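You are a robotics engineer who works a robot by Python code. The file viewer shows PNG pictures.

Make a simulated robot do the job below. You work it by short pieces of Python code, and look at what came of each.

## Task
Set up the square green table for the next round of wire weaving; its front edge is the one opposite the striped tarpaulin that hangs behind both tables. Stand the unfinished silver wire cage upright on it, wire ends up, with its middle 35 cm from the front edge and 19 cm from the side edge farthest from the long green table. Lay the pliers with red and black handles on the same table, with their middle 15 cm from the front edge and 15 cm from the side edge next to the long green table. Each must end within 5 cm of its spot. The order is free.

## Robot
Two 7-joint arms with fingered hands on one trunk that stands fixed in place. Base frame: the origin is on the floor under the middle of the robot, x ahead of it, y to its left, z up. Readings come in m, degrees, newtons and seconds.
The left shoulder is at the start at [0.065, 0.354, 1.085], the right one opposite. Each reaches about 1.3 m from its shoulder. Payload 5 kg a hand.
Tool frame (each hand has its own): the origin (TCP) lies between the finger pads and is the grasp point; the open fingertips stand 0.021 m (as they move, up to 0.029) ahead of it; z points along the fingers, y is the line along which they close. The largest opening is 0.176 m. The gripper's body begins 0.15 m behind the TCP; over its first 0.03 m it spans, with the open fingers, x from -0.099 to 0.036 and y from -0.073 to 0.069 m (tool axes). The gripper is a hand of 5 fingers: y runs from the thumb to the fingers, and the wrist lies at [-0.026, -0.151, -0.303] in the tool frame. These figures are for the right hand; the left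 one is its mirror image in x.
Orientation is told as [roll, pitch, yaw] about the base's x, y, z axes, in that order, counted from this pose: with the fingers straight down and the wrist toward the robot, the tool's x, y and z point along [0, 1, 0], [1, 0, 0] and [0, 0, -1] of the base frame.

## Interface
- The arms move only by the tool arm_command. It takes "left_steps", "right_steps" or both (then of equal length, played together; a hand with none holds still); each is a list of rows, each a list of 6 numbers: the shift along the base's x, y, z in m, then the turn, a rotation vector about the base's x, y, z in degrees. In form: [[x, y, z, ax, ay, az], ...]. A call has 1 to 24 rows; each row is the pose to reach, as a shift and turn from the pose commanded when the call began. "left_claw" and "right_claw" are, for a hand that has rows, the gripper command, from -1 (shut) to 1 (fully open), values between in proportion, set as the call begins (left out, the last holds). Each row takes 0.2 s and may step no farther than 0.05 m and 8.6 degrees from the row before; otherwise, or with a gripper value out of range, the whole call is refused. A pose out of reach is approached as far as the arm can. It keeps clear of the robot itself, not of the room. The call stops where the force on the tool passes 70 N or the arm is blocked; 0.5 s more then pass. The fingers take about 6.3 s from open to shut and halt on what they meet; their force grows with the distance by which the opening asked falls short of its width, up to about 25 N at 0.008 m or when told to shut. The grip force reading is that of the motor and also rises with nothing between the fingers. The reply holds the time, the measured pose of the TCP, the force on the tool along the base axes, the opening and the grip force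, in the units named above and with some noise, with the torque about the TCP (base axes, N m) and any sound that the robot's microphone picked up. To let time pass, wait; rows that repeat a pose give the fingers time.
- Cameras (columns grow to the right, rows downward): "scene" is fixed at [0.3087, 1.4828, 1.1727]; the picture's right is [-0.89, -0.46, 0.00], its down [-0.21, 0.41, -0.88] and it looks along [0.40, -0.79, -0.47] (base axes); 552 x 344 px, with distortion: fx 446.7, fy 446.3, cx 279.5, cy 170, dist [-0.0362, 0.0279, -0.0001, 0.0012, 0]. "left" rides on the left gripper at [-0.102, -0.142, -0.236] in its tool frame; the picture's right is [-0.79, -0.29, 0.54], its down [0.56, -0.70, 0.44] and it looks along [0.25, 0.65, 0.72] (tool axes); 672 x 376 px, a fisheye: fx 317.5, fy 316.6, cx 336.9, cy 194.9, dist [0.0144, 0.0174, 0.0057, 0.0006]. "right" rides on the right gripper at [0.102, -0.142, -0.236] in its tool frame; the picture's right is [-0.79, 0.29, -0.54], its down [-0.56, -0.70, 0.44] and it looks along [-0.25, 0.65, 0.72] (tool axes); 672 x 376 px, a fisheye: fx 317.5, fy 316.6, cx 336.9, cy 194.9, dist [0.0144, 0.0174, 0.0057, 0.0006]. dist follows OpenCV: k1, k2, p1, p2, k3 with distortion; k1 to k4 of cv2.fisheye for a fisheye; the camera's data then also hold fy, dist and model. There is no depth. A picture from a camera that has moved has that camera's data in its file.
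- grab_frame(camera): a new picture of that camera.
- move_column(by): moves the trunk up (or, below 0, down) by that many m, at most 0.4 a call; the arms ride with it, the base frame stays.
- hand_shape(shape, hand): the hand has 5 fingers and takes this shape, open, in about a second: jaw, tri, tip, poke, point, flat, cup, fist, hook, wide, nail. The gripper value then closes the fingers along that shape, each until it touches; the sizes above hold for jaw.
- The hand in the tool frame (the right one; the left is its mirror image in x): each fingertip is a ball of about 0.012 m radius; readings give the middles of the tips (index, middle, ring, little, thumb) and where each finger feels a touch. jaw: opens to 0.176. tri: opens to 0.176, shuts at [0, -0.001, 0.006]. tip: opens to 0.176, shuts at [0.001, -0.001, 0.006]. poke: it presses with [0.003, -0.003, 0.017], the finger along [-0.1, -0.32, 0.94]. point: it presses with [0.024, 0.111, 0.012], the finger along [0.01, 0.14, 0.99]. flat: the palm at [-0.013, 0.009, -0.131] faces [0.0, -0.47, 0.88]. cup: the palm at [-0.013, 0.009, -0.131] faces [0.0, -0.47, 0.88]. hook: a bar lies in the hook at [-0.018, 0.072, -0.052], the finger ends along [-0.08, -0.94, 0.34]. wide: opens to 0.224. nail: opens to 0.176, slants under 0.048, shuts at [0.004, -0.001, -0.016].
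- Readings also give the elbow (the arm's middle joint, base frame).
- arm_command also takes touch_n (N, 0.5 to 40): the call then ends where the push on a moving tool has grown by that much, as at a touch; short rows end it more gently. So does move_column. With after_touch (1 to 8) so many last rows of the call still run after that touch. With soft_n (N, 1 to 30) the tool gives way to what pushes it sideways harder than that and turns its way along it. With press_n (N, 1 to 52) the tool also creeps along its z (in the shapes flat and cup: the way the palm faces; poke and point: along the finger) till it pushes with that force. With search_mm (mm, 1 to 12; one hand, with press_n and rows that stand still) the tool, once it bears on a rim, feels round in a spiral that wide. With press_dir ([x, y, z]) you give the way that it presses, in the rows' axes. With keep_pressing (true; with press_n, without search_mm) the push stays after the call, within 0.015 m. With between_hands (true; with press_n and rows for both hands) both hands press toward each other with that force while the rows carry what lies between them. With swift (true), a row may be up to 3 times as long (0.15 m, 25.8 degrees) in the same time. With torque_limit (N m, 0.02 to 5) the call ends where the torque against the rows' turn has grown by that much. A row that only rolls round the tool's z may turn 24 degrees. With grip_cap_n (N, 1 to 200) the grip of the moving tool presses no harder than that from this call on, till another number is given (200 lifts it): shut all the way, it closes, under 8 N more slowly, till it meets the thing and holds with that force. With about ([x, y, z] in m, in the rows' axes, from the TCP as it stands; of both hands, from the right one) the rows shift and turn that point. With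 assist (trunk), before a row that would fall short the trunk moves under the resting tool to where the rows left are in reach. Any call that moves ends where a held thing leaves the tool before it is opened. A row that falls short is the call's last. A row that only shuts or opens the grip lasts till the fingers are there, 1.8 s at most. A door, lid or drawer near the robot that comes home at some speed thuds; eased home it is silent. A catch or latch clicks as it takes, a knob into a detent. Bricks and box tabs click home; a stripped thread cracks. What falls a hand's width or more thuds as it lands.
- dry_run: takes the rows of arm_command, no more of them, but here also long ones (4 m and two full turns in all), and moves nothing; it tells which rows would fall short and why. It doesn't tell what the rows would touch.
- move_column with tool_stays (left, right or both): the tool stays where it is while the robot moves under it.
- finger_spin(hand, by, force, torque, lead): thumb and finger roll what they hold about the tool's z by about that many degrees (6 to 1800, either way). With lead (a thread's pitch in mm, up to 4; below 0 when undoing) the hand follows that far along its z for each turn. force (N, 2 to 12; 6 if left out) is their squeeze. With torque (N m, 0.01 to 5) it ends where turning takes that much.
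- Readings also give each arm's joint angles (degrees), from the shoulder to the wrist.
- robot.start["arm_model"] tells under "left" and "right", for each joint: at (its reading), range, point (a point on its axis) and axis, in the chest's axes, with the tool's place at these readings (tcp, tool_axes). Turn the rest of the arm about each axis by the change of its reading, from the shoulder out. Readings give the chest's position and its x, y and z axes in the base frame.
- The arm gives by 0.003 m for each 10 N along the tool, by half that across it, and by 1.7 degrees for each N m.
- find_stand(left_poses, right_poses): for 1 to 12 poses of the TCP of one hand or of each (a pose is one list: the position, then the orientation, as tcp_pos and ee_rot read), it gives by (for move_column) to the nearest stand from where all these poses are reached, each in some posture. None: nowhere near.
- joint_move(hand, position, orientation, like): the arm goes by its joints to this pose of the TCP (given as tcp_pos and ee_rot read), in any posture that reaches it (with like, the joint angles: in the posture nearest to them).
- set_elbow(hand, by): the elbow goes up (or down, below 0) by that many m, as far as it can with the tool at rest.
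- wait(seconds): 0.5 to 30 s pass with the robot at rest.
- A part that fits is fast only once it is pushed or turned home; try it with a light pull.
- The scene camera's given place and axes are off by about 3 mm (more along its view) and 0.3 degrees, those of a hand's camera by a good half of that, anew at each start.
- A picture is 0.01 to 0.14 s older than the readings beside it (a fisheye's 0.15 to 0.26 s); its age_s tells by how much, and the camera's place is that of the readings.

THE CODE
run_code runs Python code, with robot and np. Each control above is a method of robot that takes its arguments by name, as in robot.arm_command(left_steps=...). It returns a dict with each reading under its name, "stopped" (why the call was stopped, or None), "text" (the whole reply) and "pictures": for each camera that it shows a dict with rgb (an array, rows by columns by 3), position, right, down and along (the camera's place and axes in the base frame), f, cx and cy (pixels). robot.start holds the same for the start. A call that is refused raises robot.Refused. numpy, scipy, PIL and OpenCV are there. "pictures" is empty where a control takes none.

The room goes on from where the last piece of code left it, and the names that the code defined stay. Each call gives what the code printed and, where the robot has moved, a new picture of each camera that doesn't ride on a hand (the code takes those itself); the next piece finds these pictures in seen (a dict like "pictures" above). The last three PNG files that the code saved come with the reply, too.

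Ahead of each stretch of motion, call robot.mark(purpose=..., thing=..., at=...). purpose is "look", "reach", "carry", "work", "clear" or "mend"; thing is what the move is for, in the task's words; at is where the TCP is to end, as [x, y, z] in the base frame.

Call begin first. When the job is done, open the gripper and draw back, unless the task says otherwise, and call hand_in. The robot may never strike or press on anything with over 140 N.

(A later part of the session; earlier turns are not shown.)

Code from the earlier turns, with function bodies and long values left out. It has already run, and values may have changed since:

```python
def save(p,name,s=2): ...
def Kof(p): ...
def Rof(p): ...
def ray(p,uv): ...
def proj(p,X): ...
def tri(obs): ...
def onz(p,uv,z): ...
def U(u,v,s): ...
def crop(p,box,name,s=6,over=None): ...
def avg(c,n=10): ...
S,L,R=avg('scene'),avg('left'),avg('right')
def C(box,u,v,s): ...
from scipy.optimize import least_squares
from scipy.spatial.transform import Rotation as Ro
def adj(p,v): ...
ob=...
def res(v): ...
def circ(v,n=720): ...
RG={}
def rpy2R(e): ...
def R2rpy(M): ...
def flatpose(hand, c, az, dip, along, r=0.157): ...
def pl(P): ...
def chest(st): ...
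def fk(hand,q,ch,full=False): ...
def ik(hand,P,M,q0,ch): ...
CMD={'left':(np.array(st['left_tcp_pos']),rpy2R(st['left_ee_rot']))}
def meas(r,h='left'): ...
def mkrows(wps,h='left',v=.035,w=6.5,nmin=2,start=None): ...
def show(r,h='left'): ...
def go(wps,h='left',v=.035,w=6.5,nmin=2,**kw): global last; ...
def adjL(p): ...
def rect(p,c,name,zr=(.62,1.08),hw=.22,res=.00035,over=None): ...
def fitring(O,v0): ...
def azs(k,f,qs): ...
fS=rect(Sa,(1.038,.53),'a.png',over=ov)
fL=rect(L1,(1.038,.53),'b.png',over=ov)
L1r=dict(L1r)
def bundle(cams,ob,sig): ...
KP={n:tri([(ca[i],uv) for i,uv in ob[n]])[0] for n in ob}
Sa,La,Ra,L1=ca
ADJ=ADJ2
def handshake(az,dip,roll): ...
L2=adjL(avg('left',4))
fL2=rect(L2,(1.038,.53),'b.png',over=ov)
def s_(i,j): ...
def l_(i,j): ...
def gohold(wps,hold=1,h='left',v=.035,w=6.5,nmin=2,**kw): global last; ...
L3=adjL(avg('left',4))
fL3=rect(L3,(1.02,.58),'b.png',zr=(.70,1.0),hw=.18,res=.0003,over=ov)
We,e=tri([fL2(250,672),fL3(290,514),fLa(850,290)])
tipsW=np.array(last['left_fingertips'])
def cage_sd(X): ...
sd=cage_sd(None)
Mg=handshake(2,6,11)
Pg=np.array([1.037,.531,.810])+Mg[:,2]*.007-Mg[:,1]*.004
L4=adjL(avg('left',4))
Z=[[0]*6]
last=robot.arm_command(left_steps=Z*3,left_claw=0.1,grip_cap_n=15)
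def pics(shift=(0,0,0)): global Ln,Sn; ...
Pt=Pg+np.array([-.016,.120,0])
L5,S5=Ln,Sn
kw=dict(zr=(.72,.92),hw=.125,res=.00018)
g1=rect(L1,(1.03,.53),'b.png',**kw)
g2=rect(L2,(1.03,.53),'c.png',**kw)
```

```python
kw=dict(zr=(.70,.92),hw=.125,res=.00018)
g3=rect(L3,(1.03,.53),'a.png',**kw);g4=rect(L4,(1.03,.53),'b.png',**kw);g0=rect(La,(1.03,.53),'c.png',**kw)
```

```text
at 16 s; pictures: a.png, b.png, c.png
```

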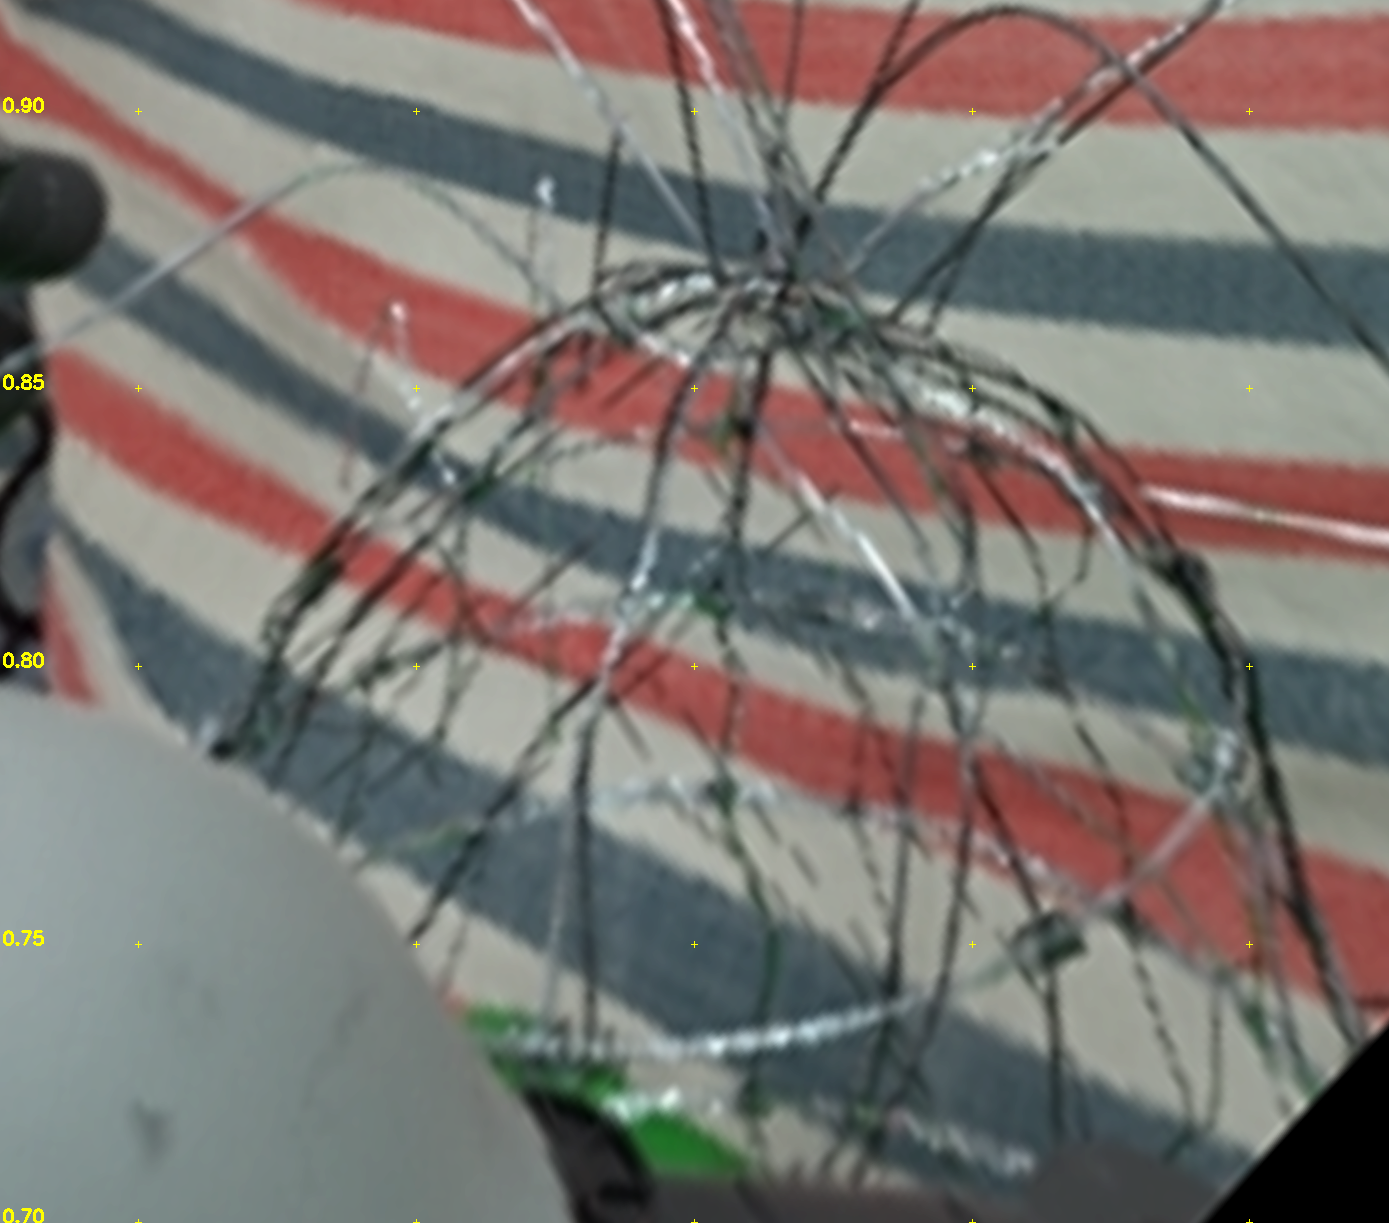

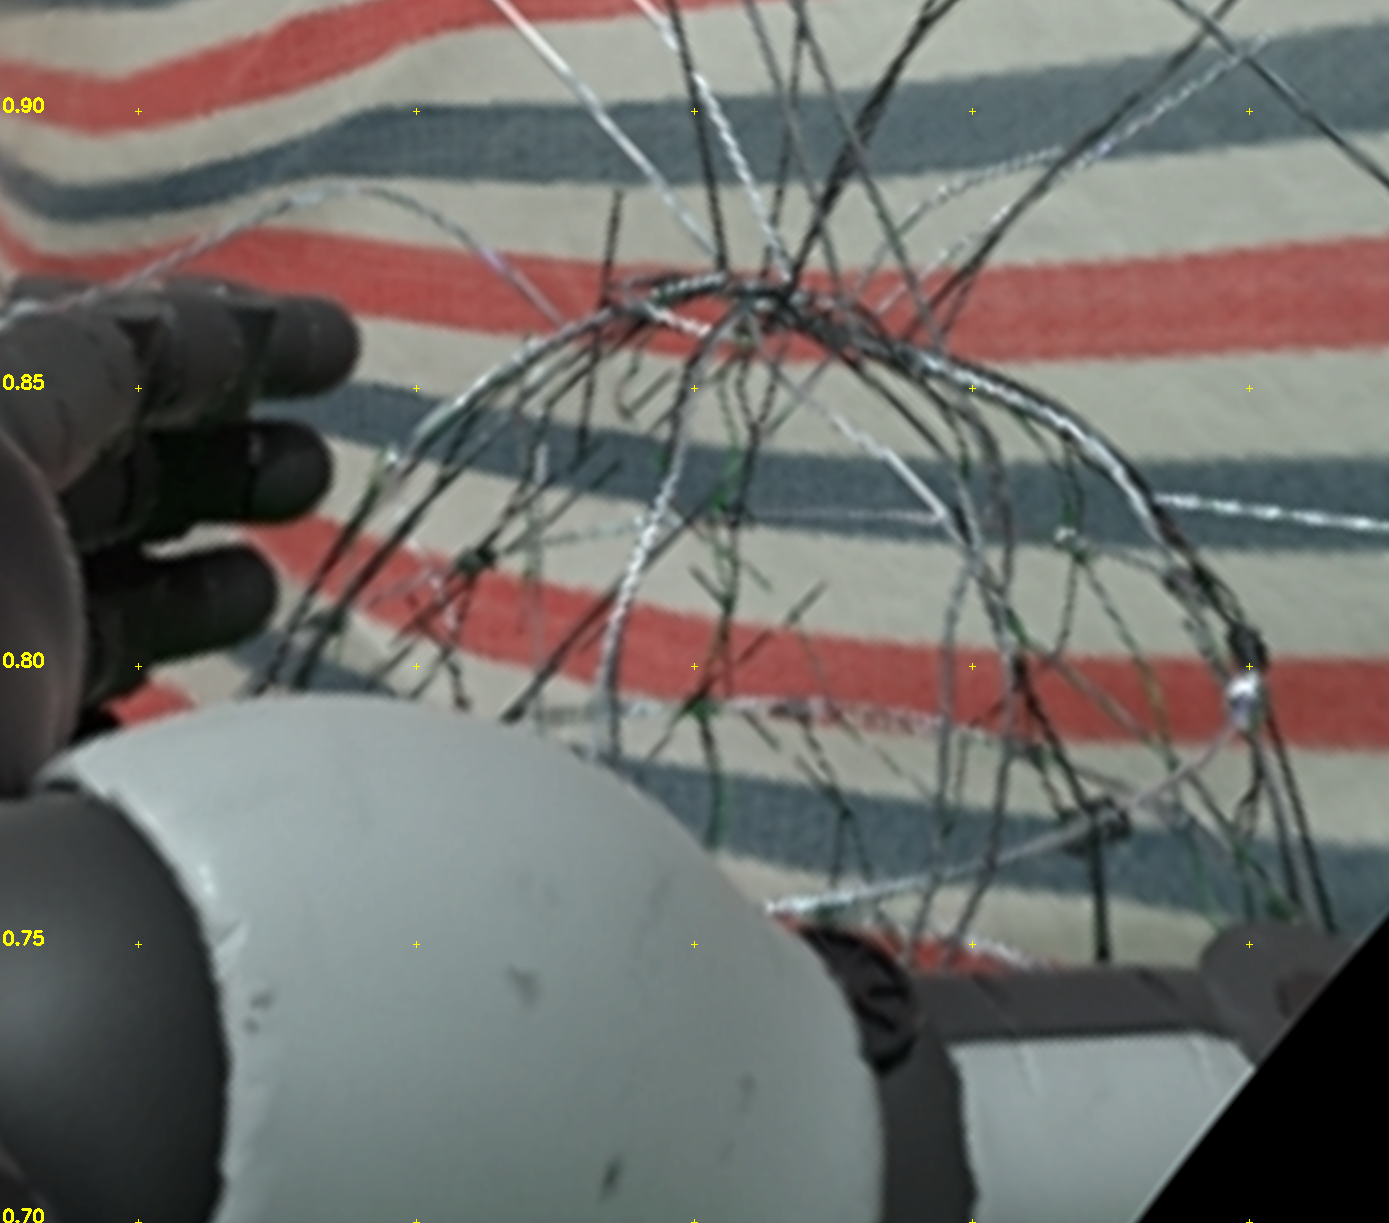

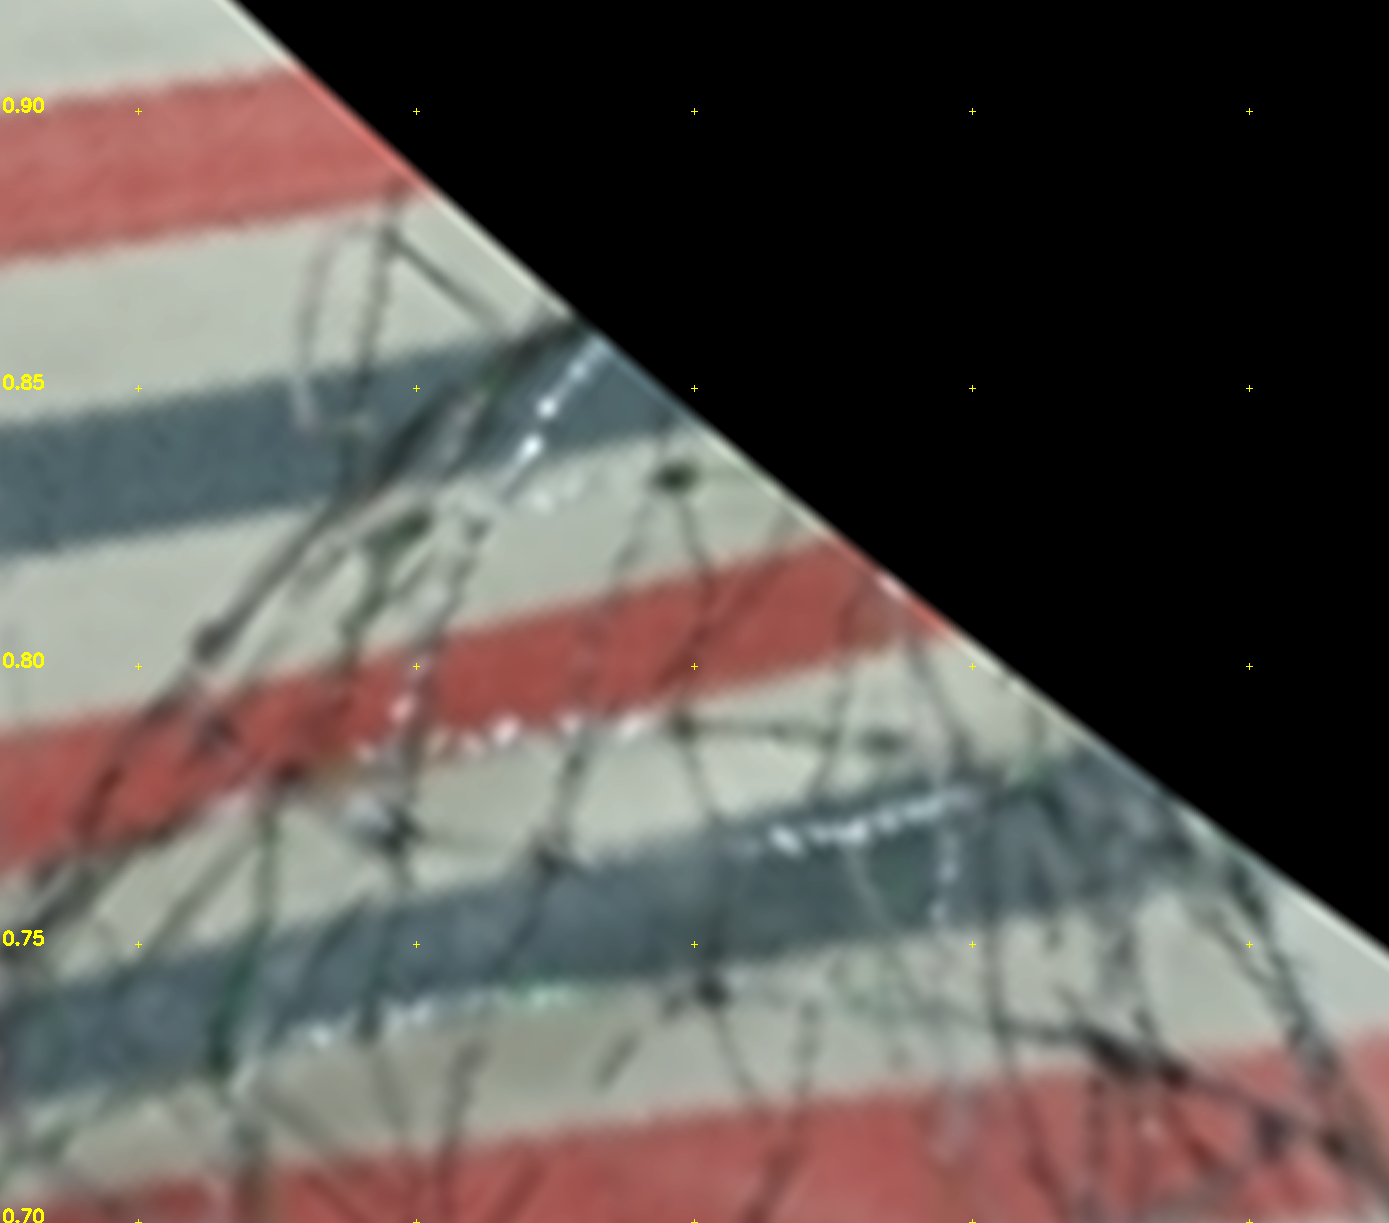

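```python
b4=(150,0)
def c4(i,j): return C(b4,i,j,3)
def c5(i,j): return C((100,0),i,j,5)
for n in ['w1']: ob.pop(n,None)
ob['A']=[(0,fS(710,228)[1]),(3,fL(532,158)[1]),(4,fL2(512,168)[1]),(5,U(890,155,2)),(6,c4(998,70))]
ob['B']=[(3,fL(678,135)[1]),(4,fL2(458,202)[1]),(5,U(852,173,2)),(6,c4(884,130))]
ob['w3']=ob['w3'][:2]+[(4,fL2(563,365)[1]),(5,fL3(684,167)[1]),(6,c4(841,370))]
ob['w6']=[(0,fS(441,395)[1]),(4,fL2(352,335)[1]),(5,fL3(455,131)[1]),(6,c4(667,230))]
ob['w7']=[(3,fL(430,338)[1]),(4,fL2(507,346)[1]),(5,fL3(638,153)[1]),(6,c4(778,362))]
ob['bent']=ob['bent'][:2]+[(4,fL2(1053,727)[1]),(5,U(958,699,2)),(6,c4(1018,1032))]
ob['k']=ob['k'][:2]+[(4,g2(1070,890)[1]),(5,g3(1048,940)[1]),(6,g4(1098,822)[1])]
ob['k5']=ob['k5'][:2]+[(1,g0(395,830)[1])]
ob['k166']=[(1,g0(552,860)[1]),(3,g1(492,800)[1]),(4,g2(262,888)[1])]
ob['w4']=[(0,fS(843,190)[1]),(3,fL(910,245)[1]),(6,c4(1273,664))]
ob['Stip']=[(3,fL(922,42)[1]),(4,fL2(1000,45)[1]),(5,U(1244,310,2)),(6,c4(1431,458))]
ob['w5']=[(1,g0(400,190)[1]),(3,g1(434,190)[1]),(4,g2(592,113)[1]),(6,g4(618,192)[1])]
ob['We']=[(1,g0(305,425)[1]),(4,fL2(250,672)[1]),(5,fL3(290,514)[1]),(6,c4(364,342))]
ob['Rend']=[(4,fL2(1018,730)[1]),(5,U(947,690,2)),(6,c4(914,1046))]
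cams=[S,L,R,L1r,L2,L3,L4]
ca,ADJ3=bundle(cams,ob,[(.3,.003),(.2,.002),(.2,.002),(2,.01),(.3,.001),(.4,.003),(.4,.003)])
KP={n:tri([(ca[i],uv) for i,uv in ob[n]])[0] for n in ob}
for n in ob: print(n,*tri([(ca[i],uv) for i,uv in ob[n]]))
```

```text
550.0557977209559
[[ 0.0597 -0.1927  0.5249  0.001   0.0001 -0.0016]
 [ 0.0356  0.0091  0.1905 -0.0009 -0.0021  0.0002]
 [-0.0635  0.0602 -0.1977 -0.0003 -0.0008 -0.0015]
 [-0.1178  1.1278  0.3512  0.0023 -0.0013  0.0005]
 [ 0.0316 -0.0256 -0.3575 -0.0004  0.0004  0.0005]
 [ 0.3535  0.204  -0.1049  0.0035  0.0001 -0.0005]
 [-0.1642  0.154  -0.4397  0.0017  0.0033 -0.0001]]
FR [0.6794 0.1821 0.4451] [0.0, 0.6, 0.8]
BR [1.3258 0.1838 0.4518] [0.2, 0.6, 0.5, 0.6]
FL [0.6759 0.8327 0.4458] [0.2, 0.2]
tip [1.0601 0.3145 0.4595] [0.2, 0.4, 0.1]
piv [1.021  0.2772 0.4636] [0.2, 0.3, 0.2]
h1 [0.9004 0.1881 0.4587] [0.2, 0.2, 0.2, 0.3]
h2 [0.9304 0.1578 0.4592] [0.1, 0.3, 0.3, 0.1]
g1 [0.9861 0.2789 0.4529] [0.3, 0.5, 0.7, 0.4]
base [1.0393 0.5267 0.4494] [0.3, 0.2, 0.2]
s1 [0.6733 0.8012 0.4271] [0.3, 0.3]
s2 [0.6737 0.6846 0.4281] [0.1, 0.1]
s3 [0.6742 0.568  0.4266] [0.2, 0.3]
s4 [0.6738 0.4519 0.4264] [0.2, 0.6, 0.4]
s5 [0.6734 0.3359 0.4301] [0.5, 0.4, 0.6, 0.1]
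s6 [0.6744 0.2194 0.4279] [0.1, 0.5, 0.7]
bent [1.0397 0.3882 0.8666] [0.2, 0.1, 0.5, 0.6, 0.9]
w3 [1.0244 0.5457 0.9526] [0.1, 0.3, 0.8, 0.5, 0.9]
k [1.0093 0.4449 0.8068] [0.4, 0.5, 0.2, 0.8, 1.5]
tag [1.4818 0.3138 0.7117] [0.2, 0.2]
k5 [0.9688 0.5795 0.7926] [0.1, 0.6, 0.7]
Aend [0.9164 0.3945 0.4991] [0.9, 0.6, 0.5]
Bend [0.9133 0.4211 0.4986] [0.7, 0.4, 0.7]
kn2 [0.9117 0.4465 0.6069] [0.2, 0.3, 0.2]
longBL [1.3146 0.0933 0.4629] [0.6, 0.5, 0.9]
A [0.9877 0.5454 1.0192] [6.1, 9.7, 6.3, 6.9, 24.6]
B [0.9503 0.515  1.0032] [6.5, 10.1, 3.8, 23.2]
w6 [1.0198 0.6512 0.9588] [1.1, 1.5, 1.0, 0.9]
w7 [1.0637 0.6069 0.9506] [0.4, 0.5, 0.8, 0.6]
k166 [0.9506 0.5527 0.7966] [0.3, 0.5, 0.3]
w4 [1.0369 0.4165 0.9818] [8.1, 9.9, 32.9]
Stip [1.1169 0.4232 1.0659] [0.2, 0.4, 0.6, 0.5]
w5 [1.0705 0.584  0.8789] [1.1, 0.3, 1.5, 0.2]
We [0.9291 0.5896 0.8705] [0.6, 0.8, 0.9, 0.5]
Rend [1.1221 0.418  0.8232] [0.4, 0.3, 0.8]
at 16 s; pictures: none, as the robot has not moved
```

```python
import itertools
cand={4:[fL2(512,168)[1],fL2(458,202)[1]],5:[U(890,155,2),U(852,173,2)],6:[c4(998,70),c4(884,130)]}
for nm,q in [('A',fL(532,158)[1]),('B',fL(678,135)[1])]:
    for c in itertools.product([0,1],repeat=3):
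        X,e=tri([(ca[3],q)]+[(ca[4+i],cand[4+i][c[i]]) for i in range(3)])
        if max(e)<6: print(nm,c,X,e,'scene',proj(ca[0],X)[0],fS(710,228)[1],fS(582,210)[1])
print(tri([(ca[0],fS(843,190)[1]),(ca[3],fL(910,245)[1])]),tri([(ca[6],c4(1273,664)),(ca[3],fL(910,245)[1])]))
```

```text
A (1, 1, 1) [0.9848 0.5567 1.0088] [1.0, 1.3, 1.4, 1.3] scene [211.4184  12.2348] [212.0174  13.1198] [193.9922  11.1023]
B (0, 0, 0) [0.9566 0.508  1.0158] [3.8, 3.7, 3.9, 0.6] scene [232.0257   7.3106] [212.0174  13.1198] [193.9922  11.1023]
(array([1.0152, 0.4329, 0.9921]), [4.6, 6.9]) (array([1.1394, 0.4271, 0.9881]), [1.0, 0.5])
at 16 s; pictures: none, as the robot has not moved
```

```python
ob['A']=[(0,fS(710,228)[1]),(3,fL(532,158)[1])]+[(k,cand[k][1]) for k in (4,5,6)]
ob['B']=[(0,fS(843,190)[1])]+[(k,cand[k][0]) for k in (4,5,6)]
ob['w4']=[(0,fS(582,210)[1]),(3,fL(910,245)[1]),(6,c4(1273,664))]
ca,ADJ3=bundle(cams,ob,[(.3,.003),(.2,.002),(.2,.002),(2,.01),(.3,.001),(.4,.003),(.4,.003)])
KP={n:tri([(ca[i],uv) for i,uv in ob[n]])[0] for n in ob}
for n in ['A','B','w4','w3','w6','bent','base','FR','FL','piv']: print(n,*tri([(ca[i],uv) for i,uv in ob[n]]))
W={
'A':{0:[fS(*q)[1] for q in [(710,228),(722,360),(730,500),(730,600)]],3:[fL(*q)[1] for q in [(532,158),(600,245),(650,325),(700,440),(730,545),(738,600)]],6:[c4(*q) for q in [(884,130),(888,280),(865,440),(830,530),(775,630),(750,690)]]},
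'B':{0:[fS(*q)[1] for q in [(843,190),(820,325),(783,500),(776,578)]],3:[fL(*q)[1] for q in [(678,135),(705,230),(730,345),(765,460),(790,550),(808,632)]],6:[c4(*q) for q in [(998,70),(960,250),(900,420),(850,545),(810,660),(775,745)]]},
'w3':{0:[fS(*q)[1] for q in [(632,372),(641,480),(641,585)]],3:[fL(*q)[1] for q in [(582,333),(612,440),(632,545)]],6:[c4(*q) for q in [(841,370),(800,480),(760,550),(710,625)]]},
'w6':{0:[fS(*q)[1] for q in [(441,395),(505,455),(560,530)]],4:[fL2(*q)[1] for q in [(352,335),(450,390),(510,455),(560,515),(610,580)]],6:[c4(*q) for q in [(667,230),(708,340),(717,450),(713,580)]]},
'stray':{1:[g0(*q)[1] for q in [(305,425),(310,310),(330,240),(360,225),(400,245),(500,325)]],5:[g3(*q)[1] for q in [(0,365),(200,240),(350,165),(450,205),(540,290)]],6:[c4(*q) for q in [(364,342),(440,395),(540,418),(595,480),(610,580)]]},
'bent':{0:[fS(*q)[1] for q in [(850,532),(790,450),(740,412),(700,450),(670,520),(640,590)]],3:[fL(*q)[1] for q in [(1045,583),(940,487),(860,422),(820,410),(770,435),(720,490),(682,560)]],6:[c4(*q) for q in [(1018,1032),(1025,850),(1020,690),(930,605),(800,640),(735,663)]]},
}
from scipy.interpolate import interp1d
def dens(P,n=200):
    P=np.array(P);s=np.r_[0,np.cumsum(np.linalg.norm(np.diff(P,axis=0),axis=1))];return interp1d(s,P,axis=0,kind='quadratic' if len(P)>2 else 'linear')(np.linspace(0,s[-1],n))
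W3={}
for n,w in W.items():
    out=[]
    for q in w[6]:
        o,d=ray(ca[6],q);ts=np.arange(.15,.5,.001);X=o+ts[:,None]*d
        cst=sum(np.min(np.linalg.norm(proj(ca[i],X)[:,None]-dens(w[i])[None],axis=2),1)**2 for i in w if i!=6);j=cst.argmin();out.append(np.r_[X[j],np.sqrt(cst[j])])
    W3[n]=np.array(out)[:,:3];print(n);print(np.array(out))
cur={'A':[(L5,c4(858,227)),(S5,c5(582,60))],'B':[(L5,c4(1007,217)),(S5,c5(663,30))],'w3':[(L5,c4(795,469)),(S5,c5(526,167))],'w6':[(L5,c4(602,281))],'w7':[(L5,c4(709,410))],'bent':[(L5,c4(957,1119))],'Stip':[(L5,c4(1351,562))],'w4':[(L5,c4(1182,727)),(S5,c5(421,65))],'w5':[(L5,c4(623,605))],'base':[(S5,c5(592,985))]}
C0=np.array([1.038,.528,.452])
def regi(cur,planar=False,v0=None):
    def rs(v):
        Q=Ro.from_rotvec(v[:3]).as_matrix()
        r=np.concatenate([proj(p,Q@(KP[n]-C0)+C0+v[3:])[0]-uv for n in cur for p,uv in cur[n]])
        return np.r_[r,v[[0,1,5]]*(1e4 if planar else 0)]
    s=least_squares(rs,np.zeros(6) if v0 is None else v0,loss='soft_l1');print(np.degrees(s.x[:3]),s.x[3:],s.fun.round(1));return s.x
v5=regi(cur)
def TF(v,X): return (np.array(X)-C0)@Ro.from_rotvec(v[:3]).as_matrix().T+C0+v[3:]
P,M=meas(last);print('touch',P+M@[-0.0111,0.0637,0.0157],P+M@[0.0086,-0.0917,-0.0203],'w5',TF(v5,KP['w5']),'k',TF(v5,KP['k']))
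for n in W3: print(n);print(TF(v5,W3[n]))
```

```text
69.68989325664536
[[-0.0451 -0.1519  0.4555  0.0021  0.0004 -0.0017]
 [-0.0228  0.002   0.1912 -0.001  -0.0023  0.0009]
 [-0.0396  0.0773 -0.1826 -0.0008 -0.0007 -0.0009]
 [-0.2258  1.2606  0.3355  0.0029 -0.0008  0.0027]
 [ 0.1049 -0.0456 -0.2157 -0.0002  0.0003  0.0003]
 [ 0.4122 -0.0161 -0.0993  0.0023  0.0008 -0.0013]
 [ 0.0177 -0.0037 -0.1668  0.0014  0.0026 -0.0004]]
A [0.9828 0.5563 1.0088] [0.4, 0.7, 1.2, 1.3, 0.8]
B [0.9587 0.512  1.0189] [0.4, 0.2, 0.5, 0.5]
w4 [1.1374 0.4277 0.9881] [0.4, 0.7, 0.4]
w3 [1.0231 0.5458 0.9533] [0.2, 0.3, 0.4, 0.3, 0.7]
w6 [1.0184 0.6514 0.9597] [1.3, 1.8, 1.4, 1.3]
bent [1.0378 0.3886 0.8677] [0.1, 0.1, 0.5, 0.3, 0.9]
base [1.0375 0.5261 0.4516] [0.3, 0.2, 0.2]
FR [0.6782 0.1824 0.4481] [0.1, 0.5, 0.9]
FL [0.6755 0.8315 0.447 ] [0.2, 0.2]
piv [1.0189 0.2773 0.4663] [0.2, 0.3, 0.2]
A
[[0.9828 0.556  1.0081 0.2096]
 [0.9971 0.5311 0.9742 0.1674]
 [1.0093 0.5114 0.9382 0.6931]
 [1.013  0.5032 0.9154 0.4297]
 [1.0159 0.4966 0.888  0.4139]
 [1.0211 0.4929 0.8725 0.6121]]
B
[[0.955  0.5079 1.0163 4.3304]
 [0.9752 0.4996 0.9805 0.5721]
 [0.9892 0.4917 0.9433 0.5864]
 [0.9979 0.4849 0.9152 0.8438]
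 [1.0079 0.478  0.89   0.5706]
 [1.0144 0.4724 0.8698 0.2284]]
w3
[[1.0224 0.5456 0.9526 0.3782]
 [1.0294 0.5352 0.9211 1.0737]
 [1.0321 0.5308 0.8988 1.0665]
 [1.0348 0.5275 0.8734 3.7876]]
w6
[[1.0145 0.6462 0.9601 1.9935]
 [1.0312 0.608  0.9381 0.7457]
 [1.0367 0.5751 0.9119 1.6578]
 [1.0488 0.5499 0.8813 6.4522]]
stray
[[0.9276 0.5894 0.8716 4.3994]
 [0.959  0.5945 0.871  3.4743]
 [0.9904 0.5937 0.8832 1.5701]
 [1.0124 0.581  0.8798 0.5933]
 [1.0296 0.5641 0.8599 2.9232]]
bent
[[1.0373 0.389  0.8675 0.4101]
 [1.0346 0.4183 0.8946 0.2259]
 [1.0355 0.4469 0.9192 0.5889]
 [1.0366 0.4813 0.9195 0.5136]
 [1.0395 0.5048 0.8888 0.3044]
 [1.0389 0.5148 0.8711 2.3761]]
[ 0.3151  0.7169 11.0032] [-0.0025 -0.005   0.0002] [ 1.2 -0.2  0.   0.  -0.6  0.6 -0.5 -0.4  0.5 -1.   0.1  0.4 -1.  -2.1
  1.9  1.2 -0.1  0.2 -1.7 -2.9  0.3  1.   1.  -0.7 -0.4  0.7 -0.3  1.
  0.   0.   0. ]
touch [1.0578 0.5875 0.8614] [1.0224 0.4373 0.8164] w5 [1.0601 0.5814 0.8801] k [1.0261 0.4342 0.8082]
A
[[0.9832 0.5376 1.0091]
 [1.0016 0.516  0.9748]
 [1.0168 0.4992 0.9386]
 [1.0217 0.4919 0.9157]
 [1.0254 0.486  0.8882]
 [1.0311 0.4835 0.8726]]
B
[[0.9652 0.4849 1.0173]
 [0.9862 0.4808 0.9812]
 [1.0009 0.4759 0.9437]
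 [1.0103 0.4711 0.9156]
 [1.0212 0.4663 0.8902]
 [1.0283 0.4621 0.8699]]
w3
[[1.0233 0.5351 0.9531]
 [1.0318 0.5264 0.9214]
 [1.035  0.5227 0.8991]
 [1.038  0.5201 0.8736]]
w6
[[0.9965 0.6323 0.9613]
 [1.0198 0.5982 0.9388]
 [1.0312 0.567  0.9124]
 [1.0475 0.5447 0.8814]]
stray
[[0.9208 0.5604 0.8735]
 [0.9507 0.5714 0.8725]
 [0.9818 0.5765 0.8844]
 [1.0058 0.5683 0.8806]
 [1.0257 0.5551 0.8604]]
bent
[[1.0667 0.3846 0.8667]
 [1.0589 0.4127 0.8941]
 [1.0546 0.4409 0.9188]
 [1.0492 0.4749 0.9193]
 [1.047  0.4986 0.8888]
 [1.0444 0.5084 0.8712]]
at 16 s; pictures: none, as the robot has not moved
```

```python
def atz(W,z):
    W=np.array(W)[::-1];return np.array([np.interp(z,W[:,2],W[:,i]) for i in range(3)])
pa,pb=atz(TF(v5,W3['w3']),.932),atz(TF(v5,W3['B']),.934)
azp=np.degrees(np.arctan2(*(pa-pb)[[1,0]]))-90;Mp=handshake(azp,35,-2);Pp=(pa+pb)/2-Mp[:,2]*.005;print(pa,pb,azp,Pp)
Pq=Pp-Mp[:,2]*.125
wps=[(CMD['left'][0]+[-.11,0,.005],Mg),(np.array([.89,.535,.91]),handshake(-8,18,6)),(Pq,Mp)]
print(robot.dry_run(left_steps=mkrows(wps+[(Pp,Mp)]))['text'])
# clearance of the open fingers to the traced wires along the way
allw=np.vstack([dens(TF(v5,W3[n]),40) for n in W3])
def handpts(tips):
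    base=np.array([(-.018,.06,-.145),(.015,.06,-.145),(.046,.055,-.148),(.075,.045,-.15),(-.005,-.07,-.16)])
    mid=(base+tips)/2+np.array([[0,.022,0]]*4+[[0,-.012,0]])
    return np.vstack([dens([b,m,t],15) for b,m,t in zip(base,mid,tips)])
hp=handpts(tipsW);P0_,M0_=CMD['left']
for row in mkrows(wps):
    X=P0_+row[:3]+hp@(Ro.from_rotvec(row[3:],degrees=True).as_matrix()@M0_).T
    print(np.round(P0_+row[:3],3),round(np.linalg.norm(X[:,None]-allw[None],axis=2).min()-.015,3),round(sd(X).min()-.015,3))
```

```text
[1.029  0.5293 0.932 ] [1.0042 0.4742 0.934 ] -24.20231176082386 [1.0128 0.5035 0.9359]
every row is in reach
left fingertips at the last pose, as now bent (base frame): [[1.05, 0.564, 0.939], [1.036, 0.575, 0.915], [1.02, 0.593, 0.895], [0.985, 0.62, 0.892], [0.968, 0.407, 0.942]]
[1.027 0.527 0.839] 0.027 0.026
[0.992 0.527 0.841] 0.053 0.036
[0.957 0.527 0.842] 0.059 0.052
[0.928 0.528 0.853] 0.07 0.075
[0.909 0.532 0.881] 0.082 0.102
[0.891 0.535 0.908] 0.085 0.124
[0.898 0.538 0.936] 0.066 0.135
[0.907 0.541 0.965] 0.054 0.146
[0.915 0.544 0.993] 0.053 0.157
[0.919 0.545 1.008] 0.052 0.164
at 16 s; pictures: scene
```

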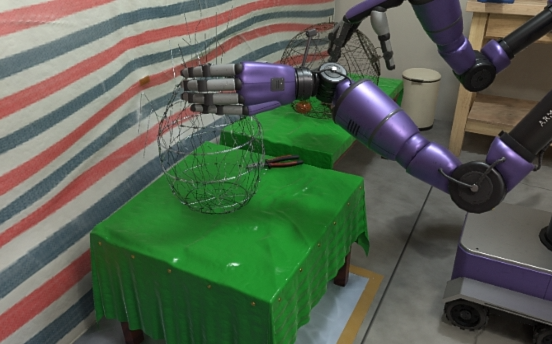

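```python
Pq=Pp-Mp[:,2]*.12
robot.mark(purpose='mend',thing='unfinished silver wire cage',at=[float(x) for x in Pp])
last=robot.arm_command(left_steps=Z,left_claw=1);print(last['left_width'],last['left_fingertips'],last.get('left_touch'),last['t'])
if last['left_width']>.21:
    wps=[(CMD['left'][0]+[-.08,0,.015],Mg),(np.array([.915,.535,.91]),handshake(-8,16,6)),(Pq,Mp)]
    r=go(wps,v=.03)
    last=robot.hand_shape(shape='tip',hand='left');show(last)
    L6=adjL(avg('left',3));S6=adj(avg('scene',4),ADJ3[0])
    ov=[(TF(v5,[KP[n] for n in ['A','B','w3','w6','w7','bent','Stip','w4','w5','base','We']]),(255,0,255))]
    crop(S6,(130,0,370,230),'a.png',5,ov);crop(L6,(150,0,672,376),'b.png',3,ov)
```

```text
0.2236 [[-0.0099, 0.1244, -0.0107], [0.0185, 0.1246, -0.01], [0.0473, 0.1247, -0.016], [0.0758, 0.1206, -0.0486], [0.0004, -0.1261, -0.0111]] None 17.7
t: 20.3
left_tcp_pos: [0.9208, 0.5432, 1.0057]
left_ee_rot: [-54.5, 1.5, 67.0]
left_contact_force: [-0.3, 0.2, -0.4]
left_moment: [0.01, 0.01, 0.0]
left_width: 0.2236
left_grip_force: 0.0
left_shape: wide
left_fingertips: [[-0.0099, 0.1244, -0.0107], [0.0185, 0.1246, -0.01], [0.0484, 0.1261, -0.0171], [0.0758, 0.1206, -0.0486], [0.0004, -0.1261, -0.0111]]
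left_joint angles: [51.6, 34.7, -4.5, 116.3, 14.6, -95.6, 94.8]
left_elbow: [0.3655, 0.6349, 0.8005]
left joints allow a turn about the tool's z of: [80.0, -30.0]
trunk travel left (down, up): [-0.246, 0.555]
chest position: [0.0609, 0.0006, 1.086]
chest axes: [[0.9809, -0.0001, -0.1945], [0.0, 1.0, -0.0002], [0.1945, 0.0002, 0.9809]]
stopped None
t: 21.2
left_tcp_pos: [0.9212, 0.541, 1.0067]
left_ee_rot: [-54.9, 1.7, 66.9]
left_contact_force: [0.0, -0.4, 2.2]
left_moment: [0.07, 0.13, 0.06]
left_width: 0.1629
left_grip_force: 0.1
left_shape: tip
left_fingertips: [[-0.0002, 0.0992, 0.0048], [0.016, -0.0053, -0.0742], [0.0448, -0.0118, -0.0917], [0.0634, -0.0149, -0.0979], [-0.0004, -0.1012, 0.0052]]
left_joint angles: [51.5, 34.6, -4.3, 116.4, 14.7, -95.4, 94.9]
left_elbow: [0.3621, 0.6348, 0.7973]
trunk travel left (down, up): [-0.246, 0.555]
chest position: [0.0608, 0.0004, 1.0862]
chest axes: [[0.981, 0.0, -0.1942], [0.0, 1.0, 0.0], [0.1942, 0.0, 0.981]]
stopped None
at 25 s; pictures: scene, a.png, b.png
```

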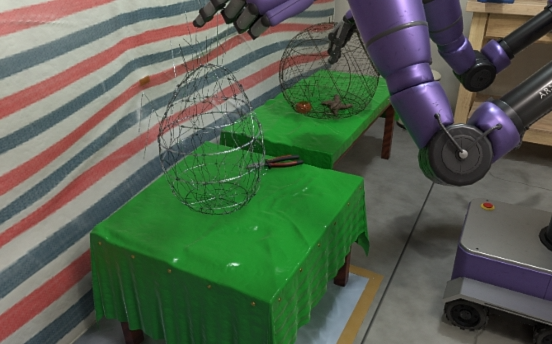

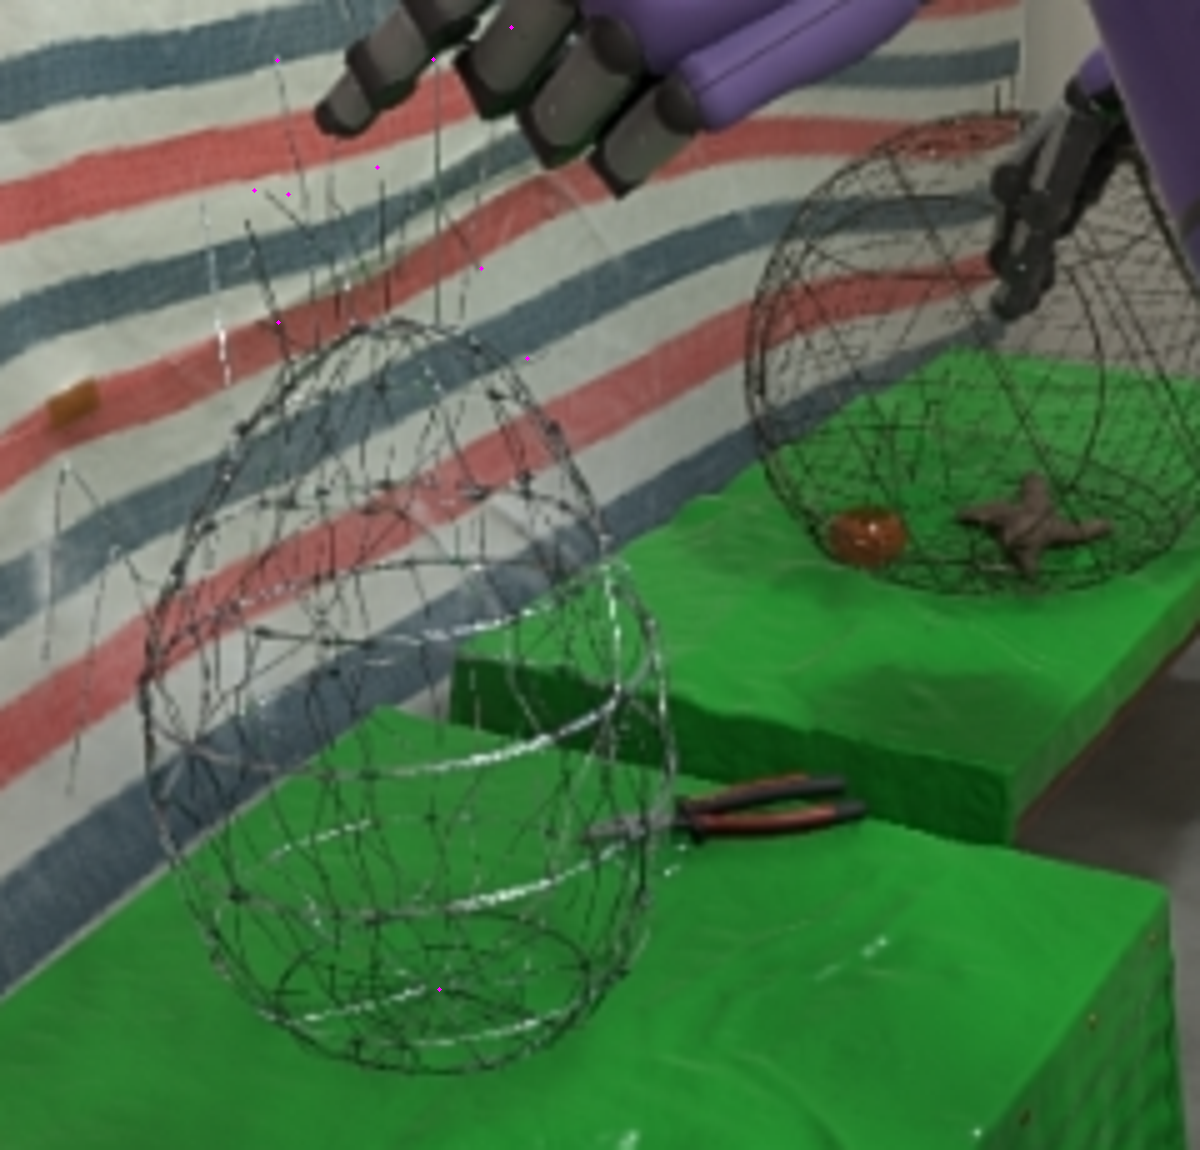

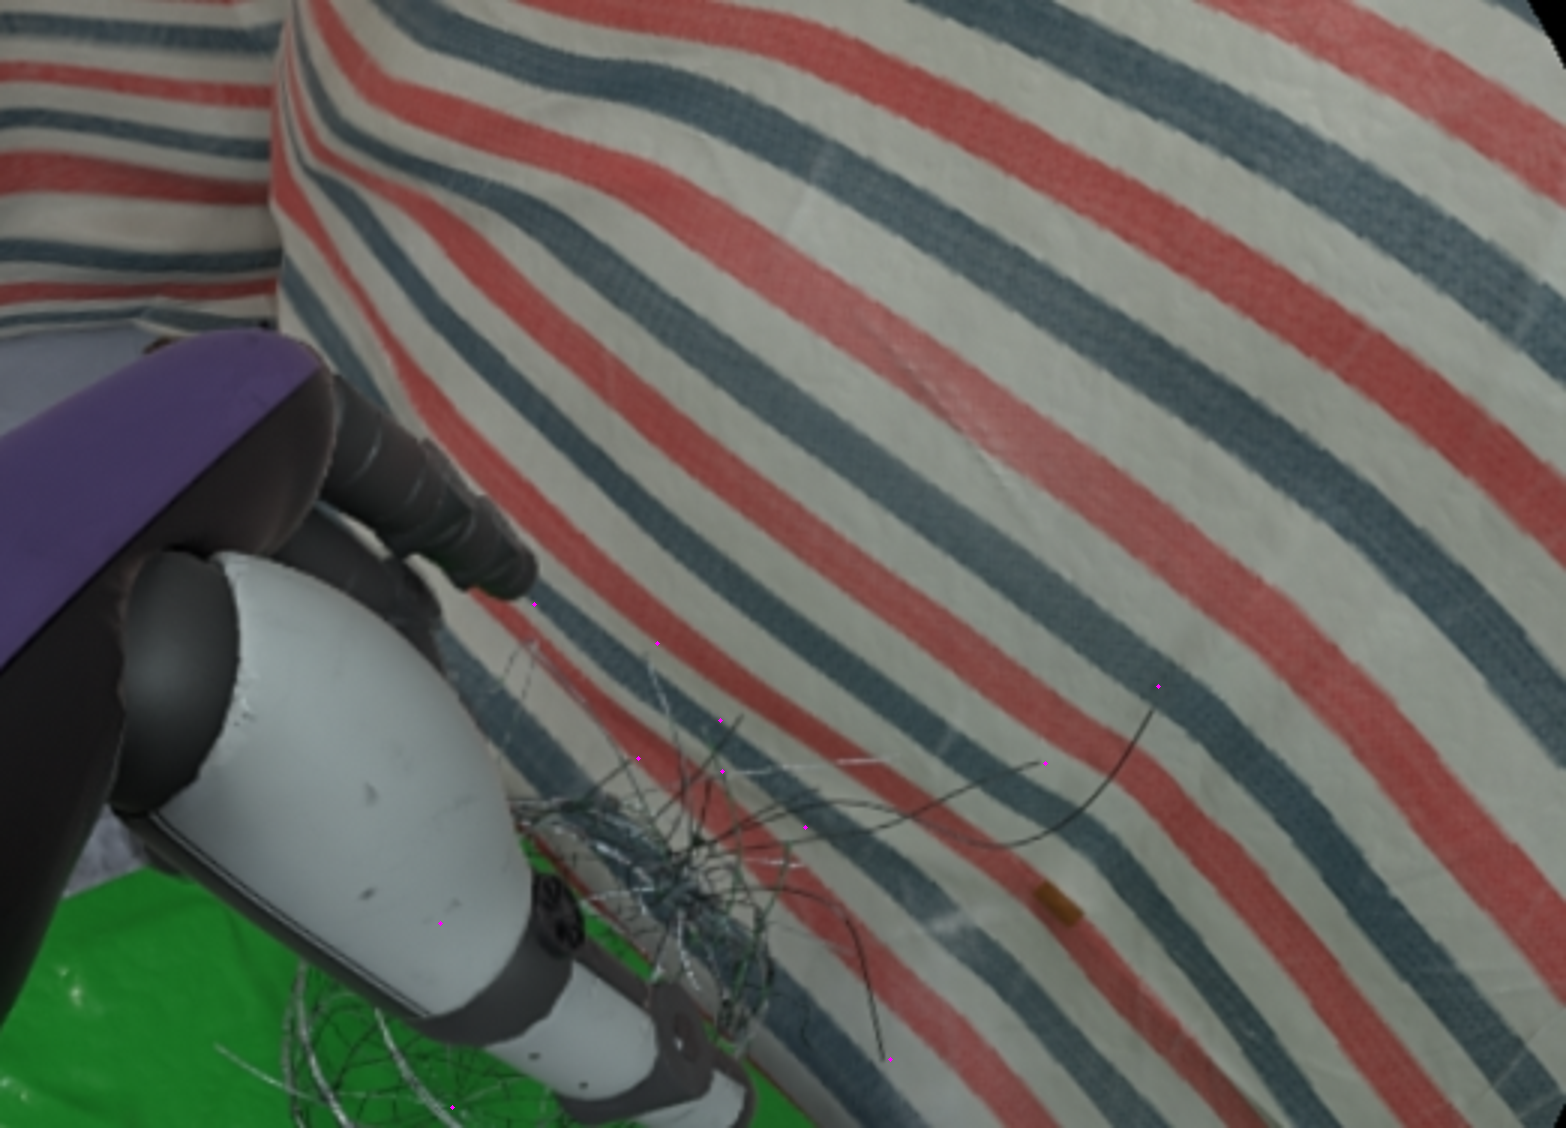

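```python
L6=adjL(avg('left',3))
cols={'A':(255,0,255),'B':(255,255,0),'w3':(0,255,255),'w6':(0,255,0),'stray':(255,128,0),'bent':(0,0,255)}
ov=[(TF(v5,W3[n]),cols[n]) for n in W3]
b6=(310,190,470,360)
Lb=dict(L6);Lb['rgb']=np.clip(L6['rgb']*1.4,0,255).astype(np.uint8)
crop(Lb,b6,'a.png',8,ov);crop(S6,(165,0,255,90),'b.png',13,ov)
```

```text
at 28 s; pictures: a.png, b.png
```

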